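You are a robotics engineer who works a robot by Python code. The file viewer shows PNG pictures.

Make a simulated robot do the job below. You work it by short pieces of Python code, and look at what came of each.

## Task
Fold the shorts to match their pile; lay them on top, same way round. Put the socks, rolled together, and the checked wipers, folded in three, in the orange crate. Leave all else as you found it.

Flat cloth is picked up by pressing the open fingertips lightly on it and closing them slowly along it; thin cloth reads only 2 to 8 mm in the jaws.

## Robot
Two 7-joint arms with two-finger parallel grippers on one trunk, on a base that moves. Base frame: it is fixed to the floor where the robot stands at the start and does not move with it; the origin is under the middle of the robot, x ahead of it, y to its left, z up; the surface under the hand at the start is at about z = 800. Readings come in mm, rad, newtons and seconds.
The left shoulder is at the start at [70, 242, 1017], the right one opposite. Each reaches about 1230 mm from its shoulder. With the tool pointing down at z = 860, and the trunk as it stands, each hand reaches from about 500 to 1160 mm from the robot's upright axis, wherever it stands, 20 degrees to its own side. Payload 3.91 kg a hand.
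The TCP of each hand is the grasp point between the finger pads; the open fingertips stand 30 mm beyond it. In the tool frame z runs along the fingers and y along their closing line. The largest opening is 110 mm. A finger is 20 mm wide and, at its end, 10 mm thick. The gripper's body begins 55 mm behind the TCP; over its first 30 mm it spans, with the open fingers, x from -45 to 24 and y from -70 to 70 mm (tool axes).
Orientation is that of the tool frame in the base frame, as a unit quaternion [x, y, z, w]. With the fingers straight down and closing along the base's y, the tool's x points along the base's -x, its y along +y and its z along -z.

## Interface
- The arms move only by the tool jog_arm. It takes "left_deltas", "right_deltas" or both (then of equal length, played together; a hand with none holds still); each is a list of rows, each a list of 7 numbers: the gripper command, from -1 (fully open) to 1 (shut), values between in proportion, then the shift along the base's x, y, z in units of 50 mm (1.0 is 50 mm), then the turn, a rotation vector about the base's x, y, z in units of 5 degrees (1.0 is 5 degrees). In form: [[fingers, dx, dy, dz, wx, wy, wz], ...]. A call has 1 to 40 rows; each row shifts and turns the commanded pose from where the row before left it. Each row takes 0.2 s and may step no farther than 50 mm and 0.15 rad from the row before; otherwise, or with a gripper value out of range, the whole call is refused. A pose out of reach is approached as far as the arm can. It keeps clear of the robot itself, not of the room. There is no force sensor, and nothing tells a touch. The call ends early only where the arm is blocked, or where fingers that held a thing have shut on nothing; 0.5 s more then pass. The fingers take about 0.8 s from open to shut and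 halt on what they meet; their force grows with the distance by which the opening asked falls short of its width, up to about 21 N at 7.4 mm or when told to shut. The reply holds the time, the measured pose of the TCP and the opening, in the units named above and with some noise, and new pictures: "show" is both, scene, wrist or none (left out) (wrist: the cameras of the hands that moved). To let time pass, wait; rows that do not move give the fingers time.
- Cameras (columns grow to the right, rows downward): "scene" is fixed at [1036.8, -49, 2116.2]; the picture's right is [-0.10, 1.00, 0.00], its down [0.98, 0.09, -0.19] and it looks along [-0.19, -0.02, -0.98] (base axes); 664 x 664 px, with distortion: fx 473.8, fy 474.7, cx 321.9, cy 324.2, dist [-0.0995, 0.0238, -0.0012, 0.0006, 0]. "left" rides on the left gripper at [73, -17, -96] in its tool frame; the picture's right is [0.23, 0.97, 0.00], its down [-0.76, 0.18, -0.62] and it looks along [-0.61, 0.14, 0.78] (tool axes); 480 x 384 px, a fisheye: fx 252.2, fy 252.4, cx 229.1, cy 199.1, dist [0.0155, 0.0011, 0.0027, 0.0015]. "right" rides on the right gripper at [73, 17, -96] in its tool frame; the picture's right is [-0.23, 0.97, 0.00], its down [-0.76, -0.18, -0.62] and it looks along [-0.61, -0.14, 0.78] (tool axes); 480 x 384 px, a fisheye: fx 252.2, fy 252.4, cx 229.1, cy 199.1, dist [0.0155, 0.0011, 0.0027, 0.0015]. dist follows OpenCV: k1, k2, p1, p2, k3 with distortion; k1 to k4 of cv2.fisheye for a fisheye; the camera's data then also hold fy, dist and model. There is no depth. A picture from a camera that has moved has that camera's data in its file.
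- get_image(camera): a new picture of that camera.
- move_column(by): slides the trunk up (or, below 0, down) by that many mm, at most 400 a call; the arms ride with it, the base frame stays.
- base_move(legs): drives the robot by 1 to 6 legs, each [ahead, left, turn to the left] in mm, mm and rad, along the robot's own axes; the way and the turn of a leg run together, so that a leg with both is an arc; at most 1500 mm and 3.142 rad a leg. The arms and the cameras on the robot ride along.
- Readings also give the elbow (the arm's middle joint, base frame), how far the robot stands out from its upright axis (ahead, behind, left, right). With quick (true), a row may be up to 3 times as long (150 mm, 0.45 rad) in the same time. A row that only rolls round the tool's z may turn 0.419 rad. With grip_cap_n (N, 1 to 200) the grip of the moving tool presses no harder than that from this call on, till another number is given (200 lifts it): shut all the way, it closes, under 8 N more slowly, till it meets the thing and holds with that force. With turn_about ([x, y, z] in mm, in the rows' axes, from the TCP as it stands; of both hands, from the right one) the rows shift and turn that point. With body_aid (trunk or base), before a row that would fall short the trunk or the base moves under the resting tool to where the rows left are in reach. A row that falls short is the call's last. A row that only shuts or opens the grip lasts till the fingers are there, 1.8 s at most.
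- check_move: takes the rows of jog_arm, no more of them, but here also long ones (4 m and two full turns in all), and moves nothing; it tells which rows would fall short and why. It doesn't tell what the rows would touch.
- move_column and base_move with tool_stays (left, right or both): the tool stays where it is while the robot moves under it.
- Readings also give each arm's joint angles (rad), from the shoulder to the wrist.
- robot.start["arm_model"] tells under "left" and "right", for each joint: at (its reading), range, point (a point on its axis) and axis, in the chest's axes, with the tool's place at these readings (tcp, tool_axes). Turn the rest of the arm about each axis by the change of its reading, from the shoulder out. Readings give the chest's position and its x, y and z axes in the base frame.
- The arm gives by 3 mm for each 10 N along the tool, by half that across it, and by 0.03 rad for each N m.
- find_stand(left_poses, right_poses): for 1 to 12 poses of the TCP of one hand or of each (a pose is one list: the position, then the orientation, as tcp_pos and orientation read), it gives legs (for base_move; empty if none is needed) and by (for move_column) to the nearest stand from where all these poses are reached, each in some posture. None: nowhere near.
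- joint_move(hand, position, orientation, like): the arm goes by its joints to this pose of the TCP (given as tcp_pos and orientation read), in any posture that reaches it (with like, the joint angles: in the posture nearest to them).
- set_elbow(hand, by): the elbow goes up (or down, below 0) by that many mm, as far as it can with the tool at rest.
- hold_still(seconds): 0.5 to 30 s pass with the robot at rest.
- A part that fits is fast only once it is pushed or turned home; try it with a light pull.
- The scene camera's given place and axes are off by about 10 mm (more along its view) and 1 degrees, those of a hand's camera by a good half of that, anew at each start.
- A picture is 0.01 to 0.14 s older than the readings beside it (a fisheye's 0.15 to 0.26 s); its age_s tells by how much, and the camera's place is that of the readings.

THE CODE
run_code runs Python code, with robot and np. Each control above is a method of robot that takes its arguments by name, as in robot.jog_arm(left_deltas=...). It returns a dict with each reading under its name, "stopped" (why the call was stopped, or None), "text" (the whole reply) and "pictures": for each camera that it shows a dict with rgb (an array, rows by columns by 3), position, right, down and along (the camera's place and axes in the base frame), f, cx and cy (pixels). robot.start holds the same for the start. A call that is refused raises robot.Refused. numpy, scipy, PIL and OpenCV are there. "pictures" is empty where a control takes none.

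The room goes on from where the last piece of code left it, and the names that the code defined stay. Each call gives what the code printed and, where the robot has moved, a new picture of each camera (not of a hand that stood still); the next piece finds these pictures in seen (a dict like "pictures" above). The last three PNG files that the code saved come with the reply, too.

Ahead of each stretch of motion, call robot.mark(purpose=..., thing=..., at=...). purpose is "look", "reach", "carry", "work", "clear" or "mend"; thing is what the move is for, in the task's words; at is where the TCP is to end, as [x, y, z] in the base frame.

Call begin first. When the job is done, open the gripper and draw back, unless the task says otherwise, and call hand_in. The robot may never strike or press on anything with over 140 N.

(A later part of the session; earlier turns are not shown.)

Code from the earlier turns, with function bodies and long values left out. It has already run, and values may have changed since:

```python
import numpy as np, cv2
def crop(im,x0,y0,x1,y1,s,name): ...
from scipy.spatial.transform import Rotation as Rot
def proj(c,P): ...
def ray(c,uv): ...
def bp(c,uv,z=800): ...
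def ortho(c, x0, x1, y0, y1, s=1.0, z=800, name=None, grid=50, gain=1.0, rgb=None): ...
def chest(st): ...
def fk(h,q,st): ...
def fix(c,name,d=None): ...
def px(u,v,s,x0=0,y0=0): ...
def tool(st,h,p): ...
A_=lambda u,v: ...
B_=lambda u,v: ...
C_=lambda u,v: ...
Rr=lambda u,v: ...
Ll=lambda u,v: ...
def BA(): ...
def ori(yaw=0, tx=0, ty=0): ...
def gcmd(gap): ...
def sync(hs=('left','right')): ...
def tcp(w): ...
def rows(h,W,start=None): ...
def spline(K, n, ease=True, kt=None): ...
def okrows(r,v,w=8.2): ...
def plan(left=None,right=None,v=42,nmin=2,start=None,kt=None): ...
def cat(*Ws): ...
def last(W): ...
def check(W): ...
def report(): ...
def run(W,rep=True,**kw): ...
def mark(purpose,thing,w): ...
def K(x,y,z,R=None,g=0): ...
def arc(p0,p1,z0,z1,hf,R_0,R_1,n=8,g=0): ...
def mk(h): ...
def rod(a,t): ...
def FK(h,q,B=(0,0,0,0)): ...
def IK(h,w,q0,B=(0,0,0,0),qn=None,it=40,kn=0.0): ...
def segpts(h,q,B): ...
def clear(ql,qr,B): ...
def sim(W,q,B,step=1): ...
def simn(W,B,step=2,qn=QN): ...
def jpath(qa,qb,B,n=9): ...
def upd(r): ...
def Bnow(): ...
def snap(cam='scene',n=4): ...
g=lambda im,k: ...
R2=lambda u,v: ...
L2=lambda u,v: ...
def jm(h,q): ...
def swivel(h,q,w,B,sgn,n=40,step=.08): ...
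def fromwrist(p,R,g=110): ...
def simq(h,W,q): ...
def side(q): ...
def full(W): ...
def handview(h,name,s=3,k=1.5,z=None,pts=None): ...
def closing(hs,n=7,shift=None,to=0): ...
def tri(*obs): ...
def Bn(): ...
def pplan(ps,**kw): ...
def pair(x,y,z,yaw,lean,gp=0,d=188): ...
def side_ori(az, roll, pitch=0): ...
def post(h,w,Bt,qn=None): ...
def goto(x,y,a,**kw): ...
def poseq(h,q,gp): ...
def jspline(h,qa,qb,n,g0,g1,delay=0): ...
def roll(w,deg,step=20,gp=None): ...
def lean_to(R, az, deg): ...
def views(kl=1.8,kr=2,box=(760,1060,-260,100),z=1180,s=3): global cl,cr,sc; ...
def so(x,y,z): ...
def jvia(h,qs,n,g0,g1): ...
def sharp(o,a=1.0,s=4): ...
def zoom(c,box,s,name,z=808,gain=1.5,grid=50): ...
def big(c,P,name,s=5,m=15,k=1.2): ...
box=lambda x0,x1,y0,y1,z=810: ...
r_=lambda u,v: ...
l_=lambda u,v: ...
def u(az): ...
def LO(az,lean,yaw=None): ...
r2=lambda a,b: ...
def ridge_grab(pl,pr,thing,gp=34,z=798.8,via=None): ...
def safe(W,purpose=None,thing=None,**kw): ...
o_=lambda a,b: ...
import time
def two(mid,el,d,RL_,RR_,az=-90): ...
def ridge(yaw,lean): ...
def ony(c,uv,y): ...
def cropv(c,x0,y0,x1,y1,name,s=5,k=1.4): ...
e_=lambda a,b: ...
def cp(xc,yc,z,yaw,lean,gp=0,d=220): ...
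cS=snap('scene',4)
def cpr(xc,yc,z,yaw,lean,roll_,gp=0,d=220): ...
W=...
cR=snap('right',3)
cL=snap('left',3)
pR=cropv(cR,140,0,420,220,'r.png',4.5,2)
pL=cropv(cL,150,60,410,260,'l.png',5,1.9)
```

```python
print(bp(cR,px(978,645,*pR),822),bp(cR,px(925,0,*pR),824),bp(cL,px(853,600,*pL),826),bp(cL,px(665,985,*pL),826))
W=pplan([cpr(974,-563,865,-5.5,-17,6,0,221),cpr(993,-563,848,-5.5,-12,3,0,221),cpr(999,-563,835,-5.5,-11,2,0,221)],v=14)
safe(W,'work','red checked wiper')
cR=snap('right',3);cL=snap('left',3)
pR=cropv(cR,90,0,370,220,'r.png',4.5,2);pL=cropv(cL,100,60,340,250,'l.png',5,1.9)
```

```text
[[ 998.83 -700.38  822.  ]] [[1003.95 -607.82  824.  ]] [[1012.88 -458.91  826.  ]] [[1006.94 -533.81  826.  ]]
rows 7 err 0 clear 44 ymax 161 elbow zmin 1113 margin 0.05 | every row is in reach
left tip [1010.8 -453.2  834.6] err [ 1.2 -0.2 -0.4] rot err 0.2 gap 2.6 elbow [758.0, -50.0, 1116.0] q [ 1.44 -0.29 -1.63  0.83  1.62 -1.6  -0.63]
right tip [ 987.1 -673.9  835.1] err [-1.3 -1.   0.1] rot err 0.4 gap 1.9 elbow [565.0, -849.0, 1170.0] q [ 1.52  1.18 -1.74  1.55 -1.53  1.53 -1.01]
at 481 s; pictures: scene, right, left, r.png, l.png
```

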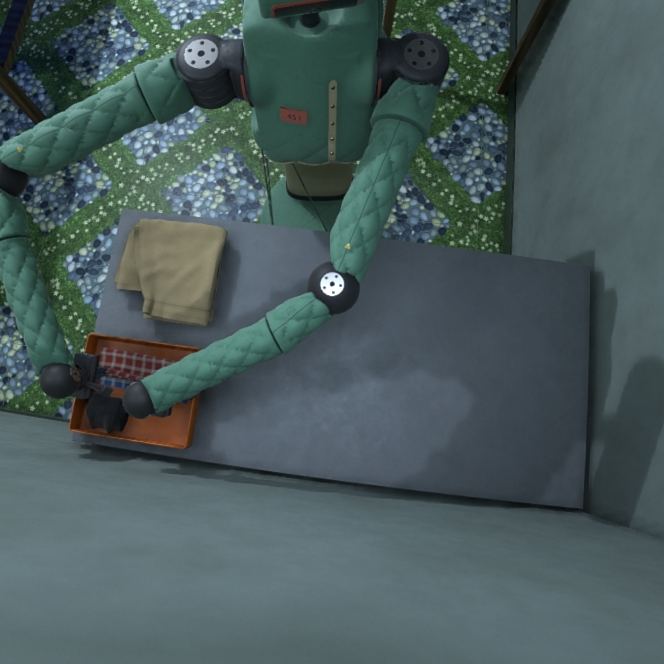

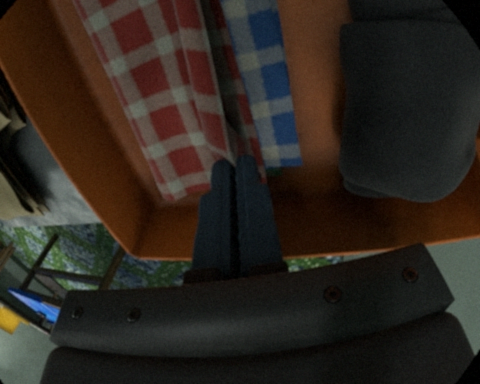

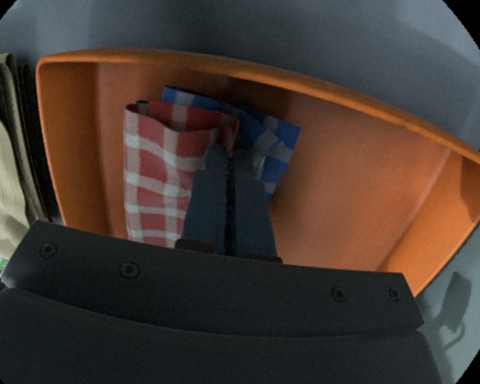

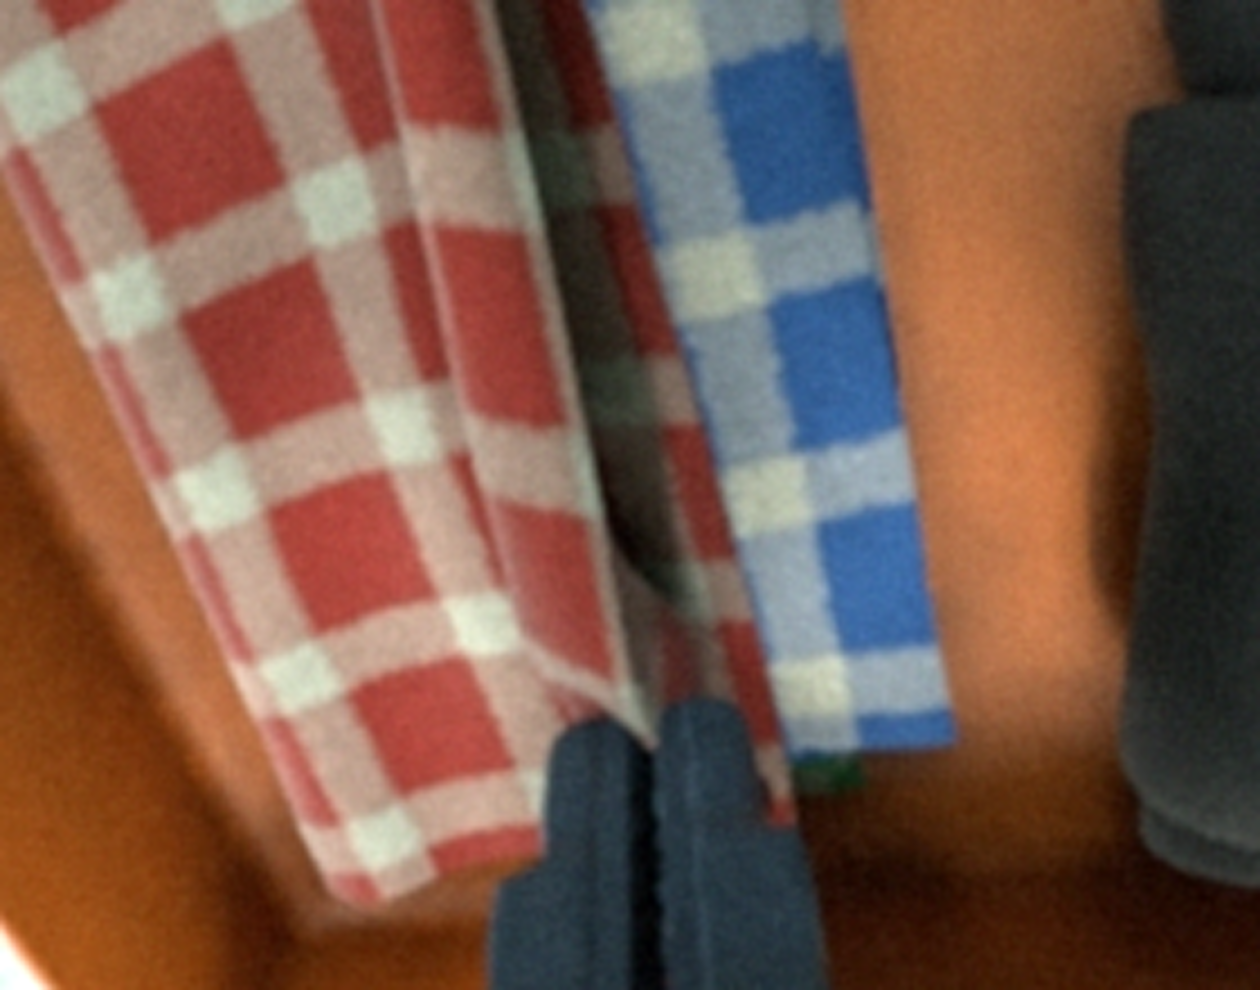

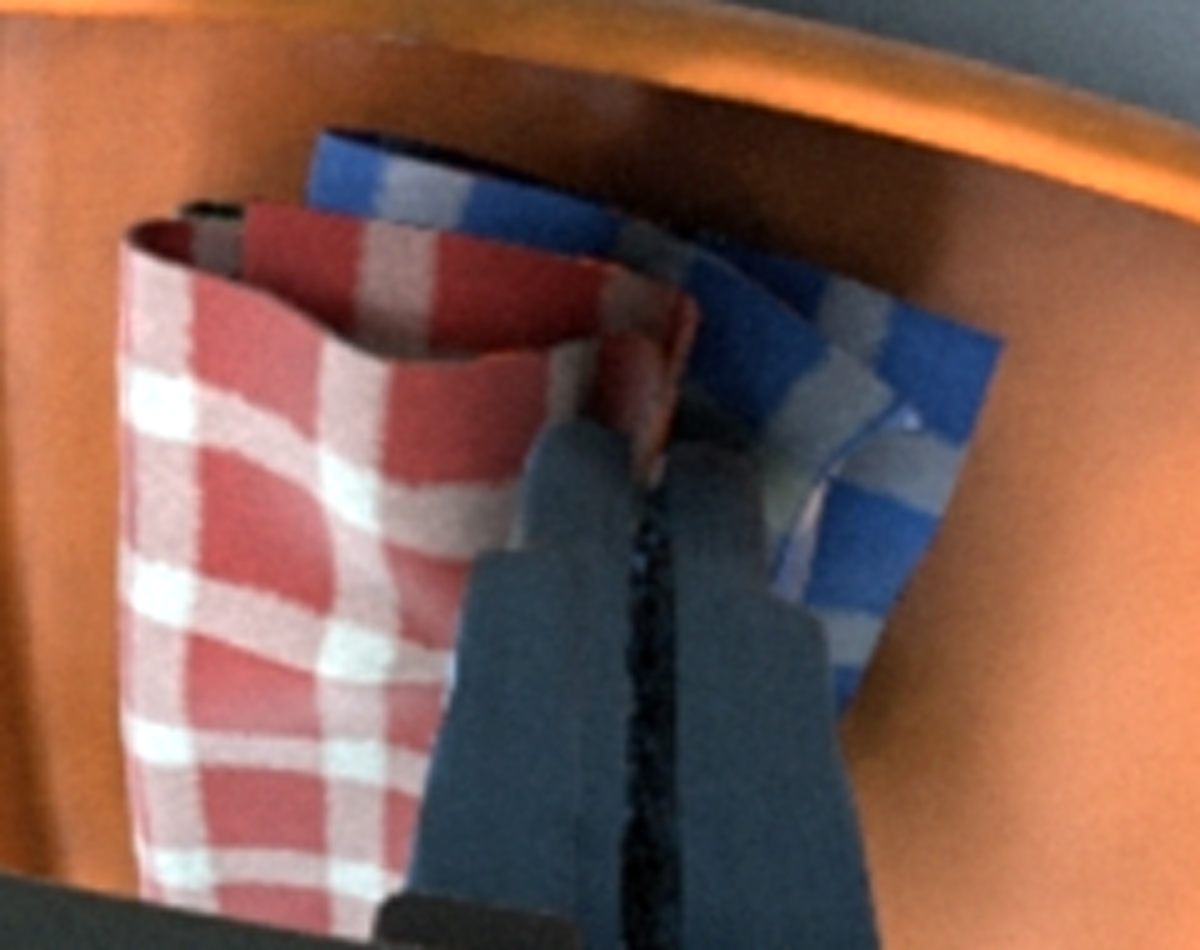

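```python
W=pplan([cpr(1002,-563,831,-5,-11,0,0,221),cp(1005,-563,832,-5,-11,14),cp(1016,-563,838,-5,-8,18),cp(1025,-561,860,-5,-3,20),cp(1018,-545,925,-3,0,24)],v=26,kt=[0,1.5,5,7,9,13])
safe(W,'clear','red checked wiper')
cR=snap('right',4);cL=snap('left',4)
pR=cropv(cR,60,0,400,220,'r.png',4,1.8);pL=cropv(cL,90,60,330,260,'l.png',5,1.7)
```

```text
rows 11 err 0 clear 70 ymax 161 elbow zmin 1105 margin 0.10 | every row is in reach
left tip [1025.4 -434.8  924. ] err [ 1.7  0.4 -1. ] rot err 0.1 gap 24.3 elbow [776.0, 12.0, 1178.0] q [ 1.56 -0.18 -1.62  1.06  1.57 -1.52 -0.47]
right tip [1011.3 -655.5  925.2] err [-1.  -0.7  0.2] rot err 0.2 gap 24.0 elbow [546.0, -860.0, 1193.0] q [ 1.62  1.22 -1.69  1.64 -1.57  1.49 -1.01]
at 484 s; pictures: scene, right, left, r.png, l.png
```

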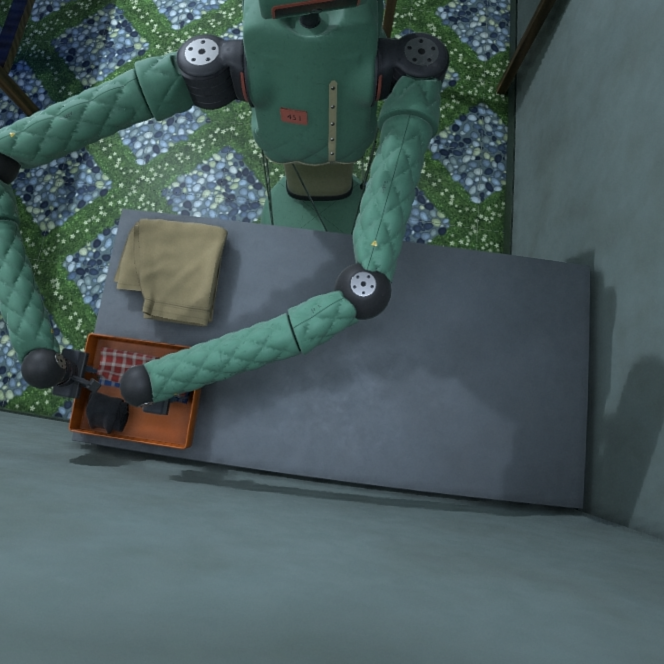

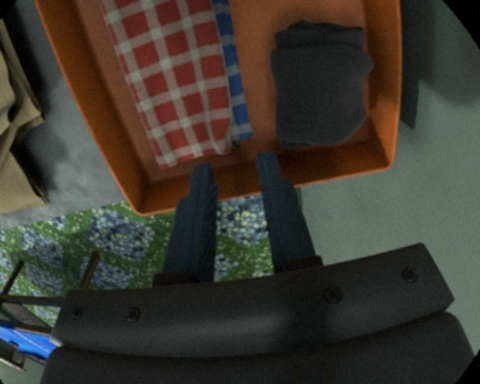

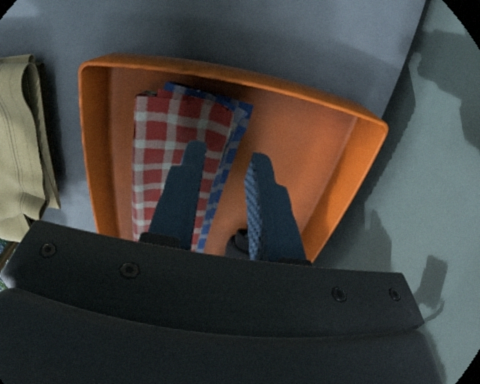

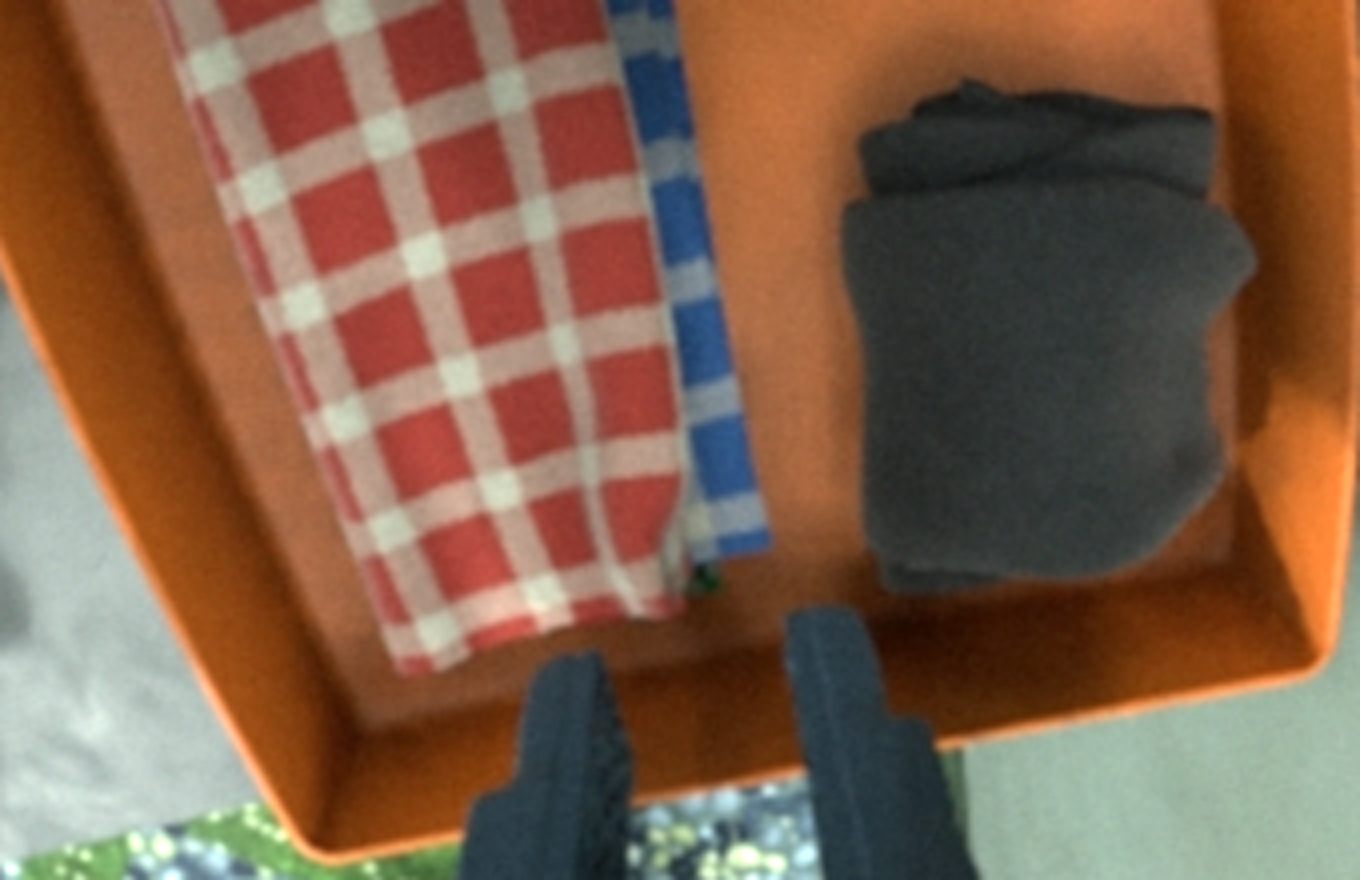

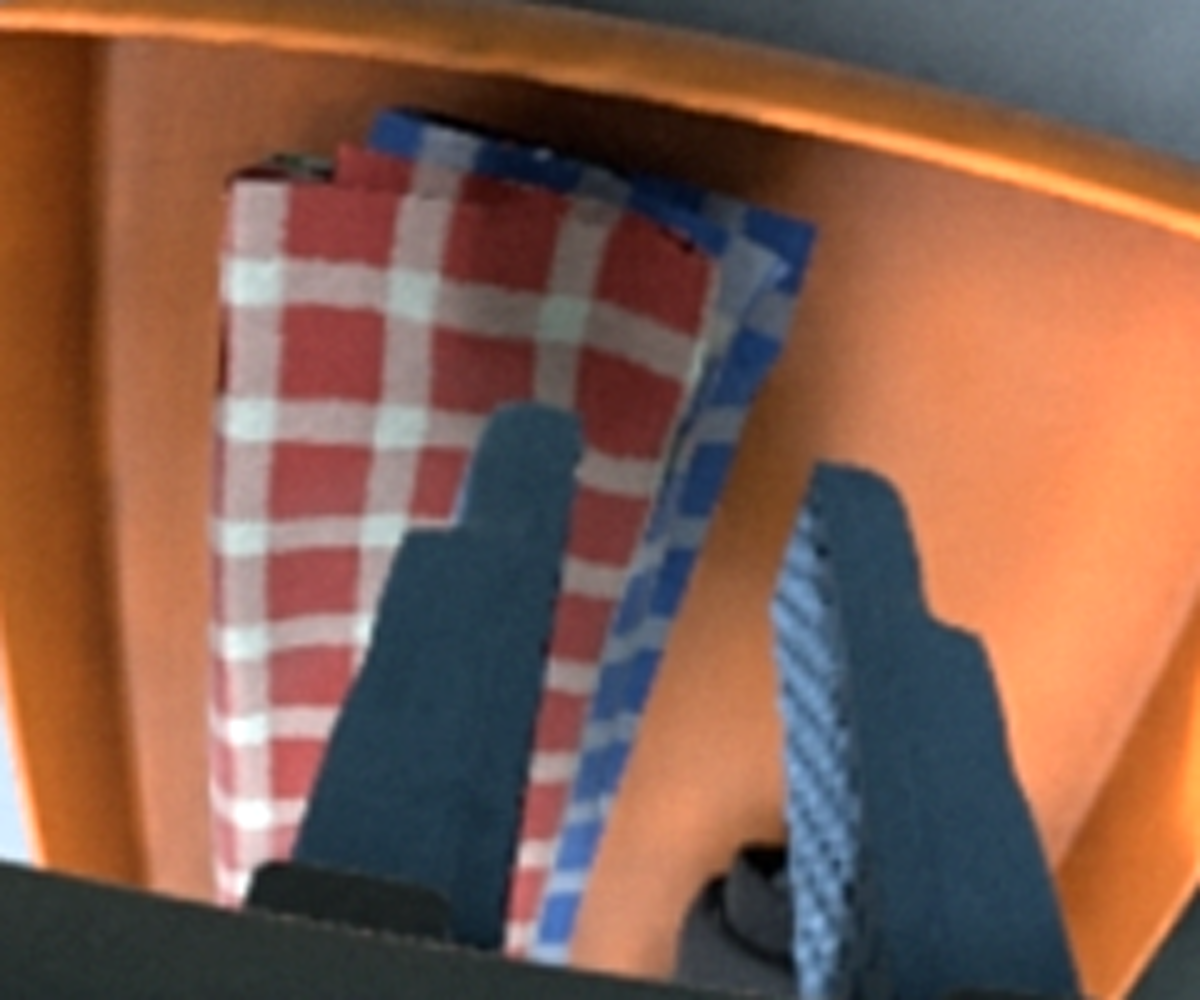

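```python
W=plan(left=[K(980,-250,990,ori(-85),70),K(800,170,1030,ori(-70),110)],right=[K(975,-500,990,ori(-90),70),K(790,-150,1030,ori(-85),110)],v=46)
safe(W,'clear','checked wipers');time.sleep(1)
cS=snap('scene',8);ortho(cS,480,1220,-780,-330,1.7,z=828,name='o.png',gain=1.3)
cR=snap('right',4);cropv(cR,0,60,480,300,'r.png',3,1.7)
ortho(cS,480,1280,-780,760,0.8,z=805,name='o_all.png',gain=1.2)
```

```text
rows 18 err 0 clear 76 ymax 637 elbow zmin 1173 margin 0.23 | every row is in reach
left tip [ 800.9  171.3 1030.2] err [0.9 1.3 0.2] rot err 0.1 gap 110.1 elbow [498.0, 573.0, 1220.0] q [ 1.68  1.05 -1.55  2.16  1.67 -1.64 -0.2 ]
right tip [ 788.6 -149.3 1030.4] err [-1.4  0.7  0.4] rot err 0.4 gap 109.8 elbow [751.0, -652.0, 1256.0] q [ 1.72  0.67 -1.6   2.18 -1.45  1.56 -0.06]
at 489 s; pictures: scene, right, left, o.png, r.png, o_all.png
```

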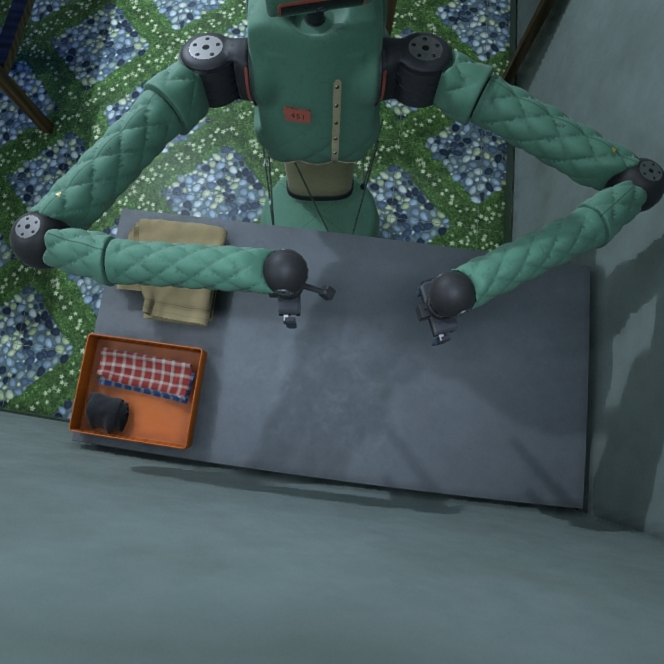

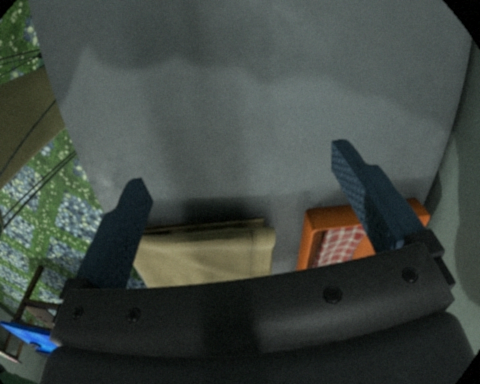

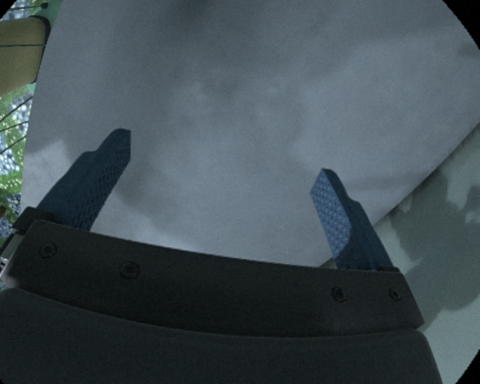

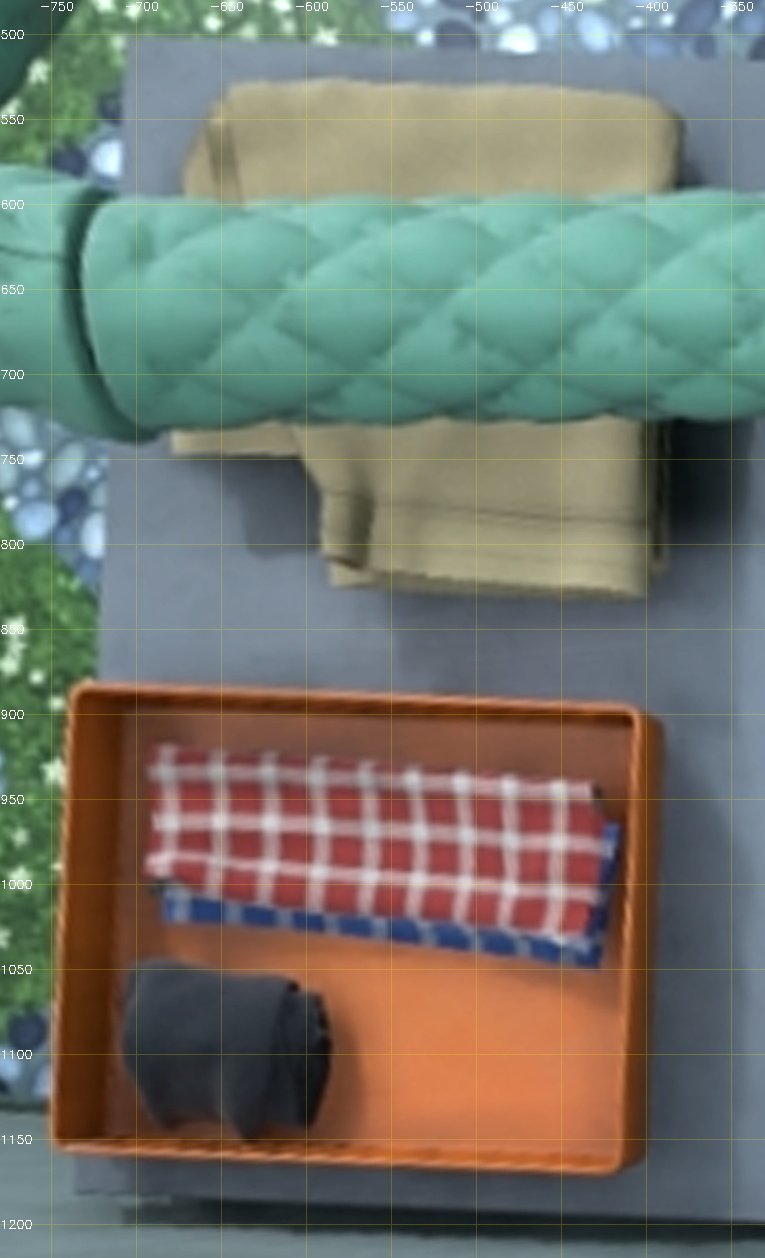

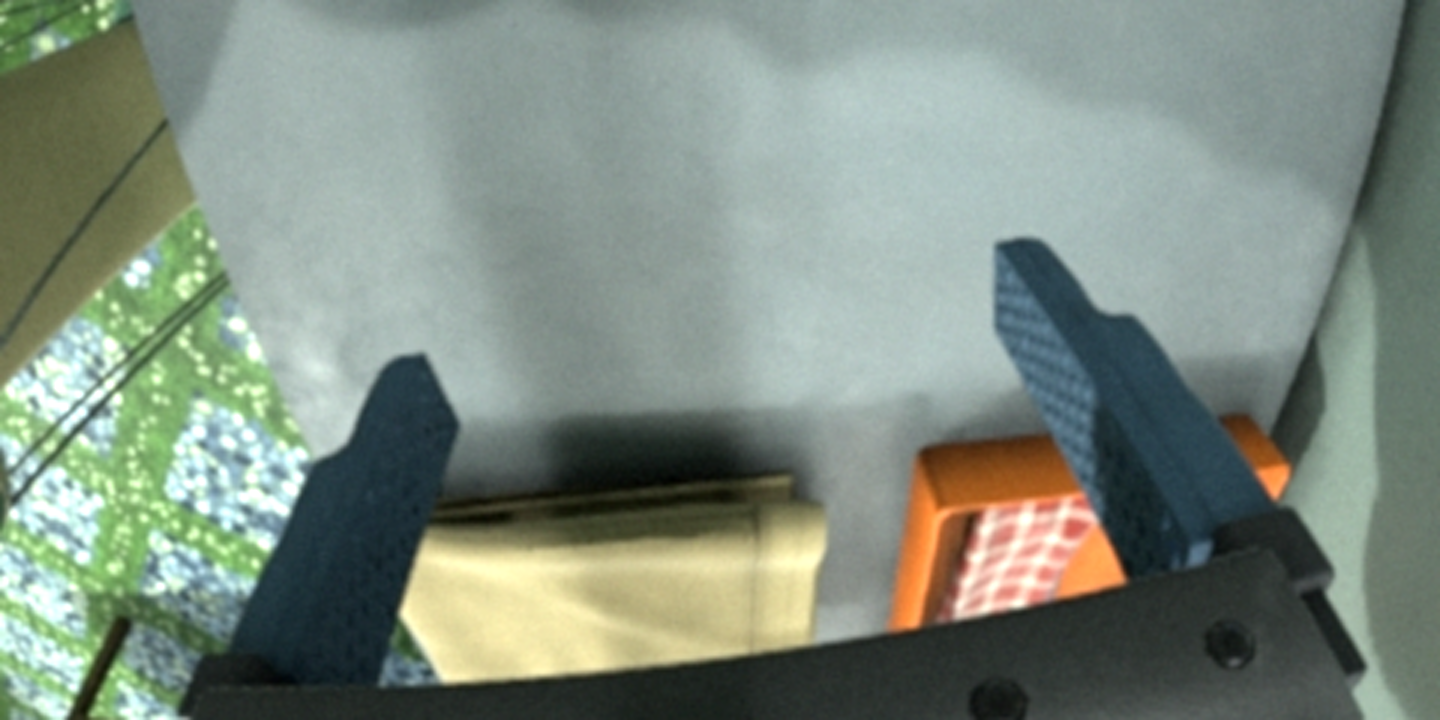

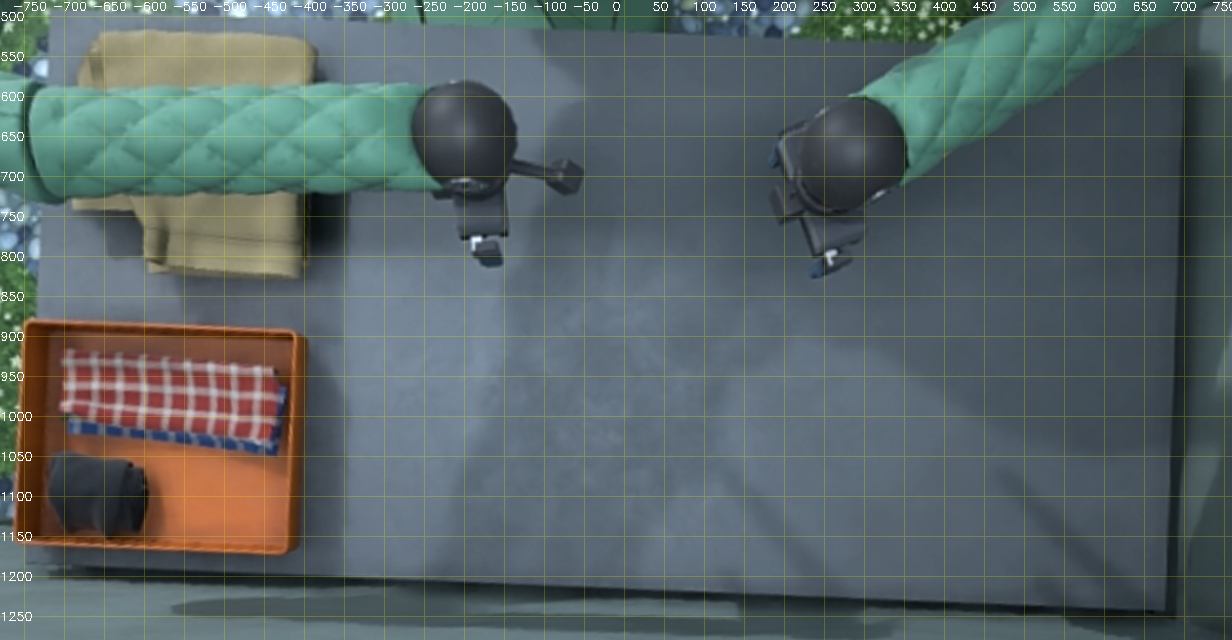

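```python
from PIL import Image
r = robot.get_image(camera="scene")
im = Image.fromarray(r["pictures"]["scene"]["rgb"])
im = im.resize((1328,1328), Image.LANCZOS)
im.save("final_check.png")
print(r["text"][:1500])
```

```text
taken
at 489 s; pictures: final_check.png
```

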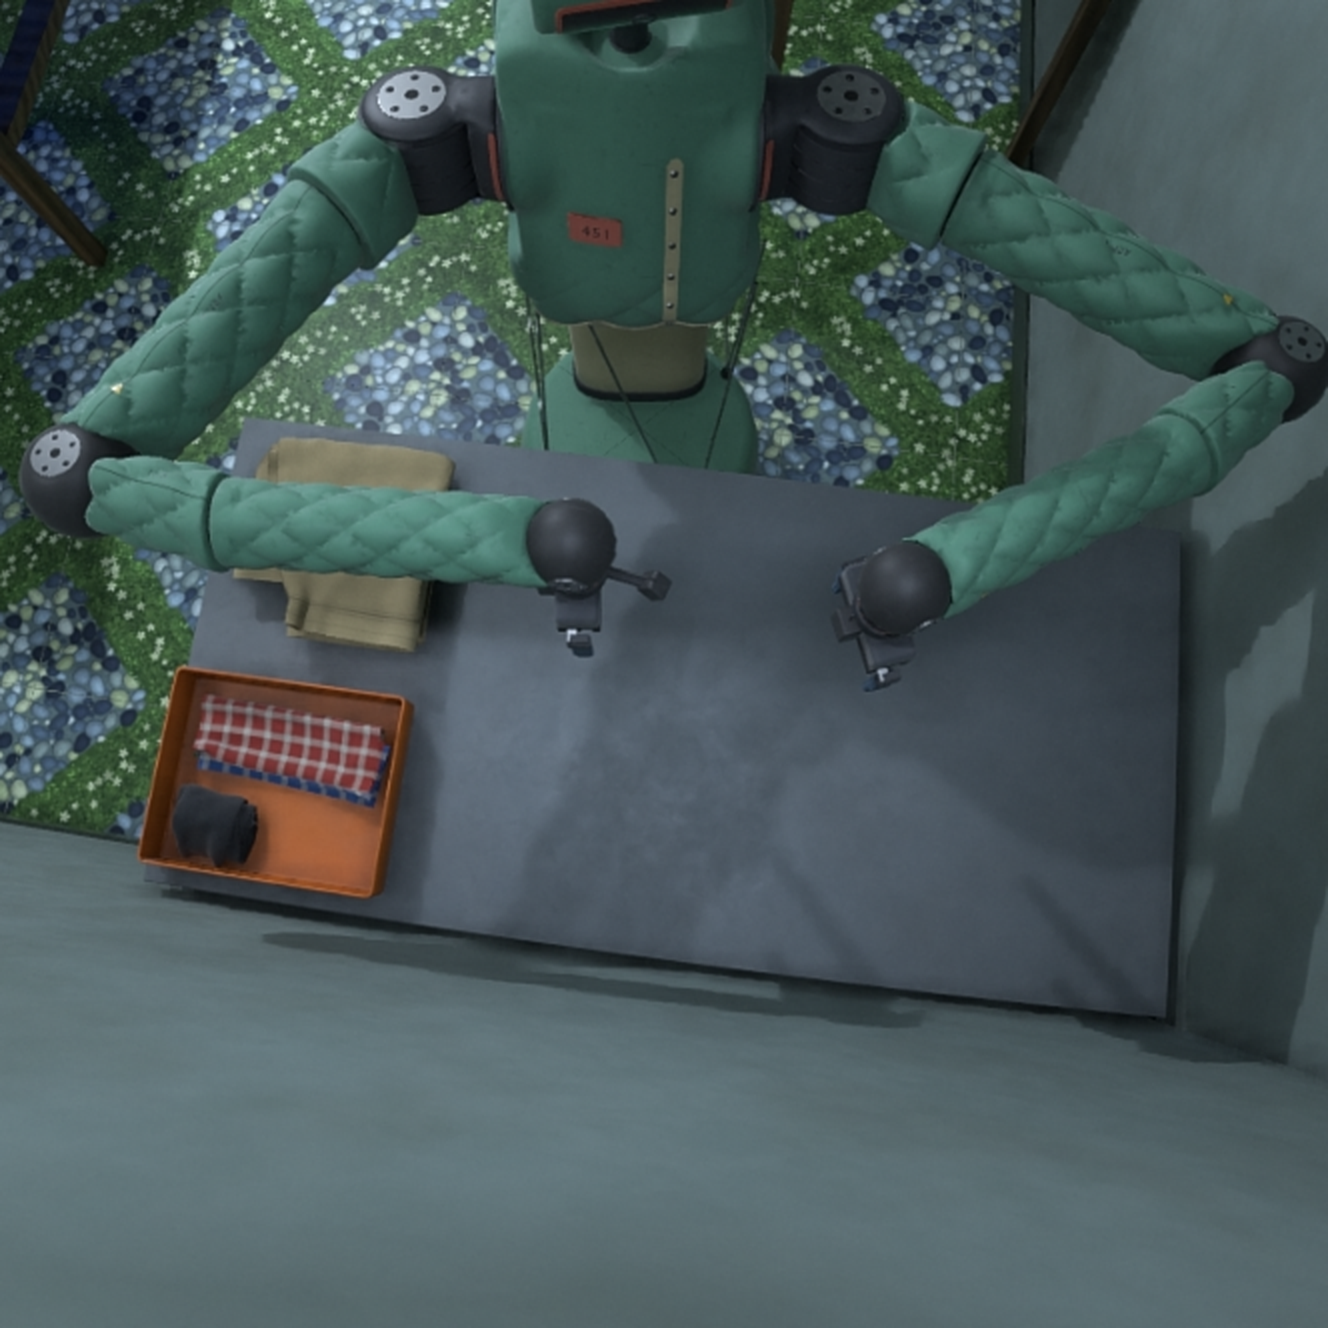

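Request:
hand_in()

```text
Handed in.
```

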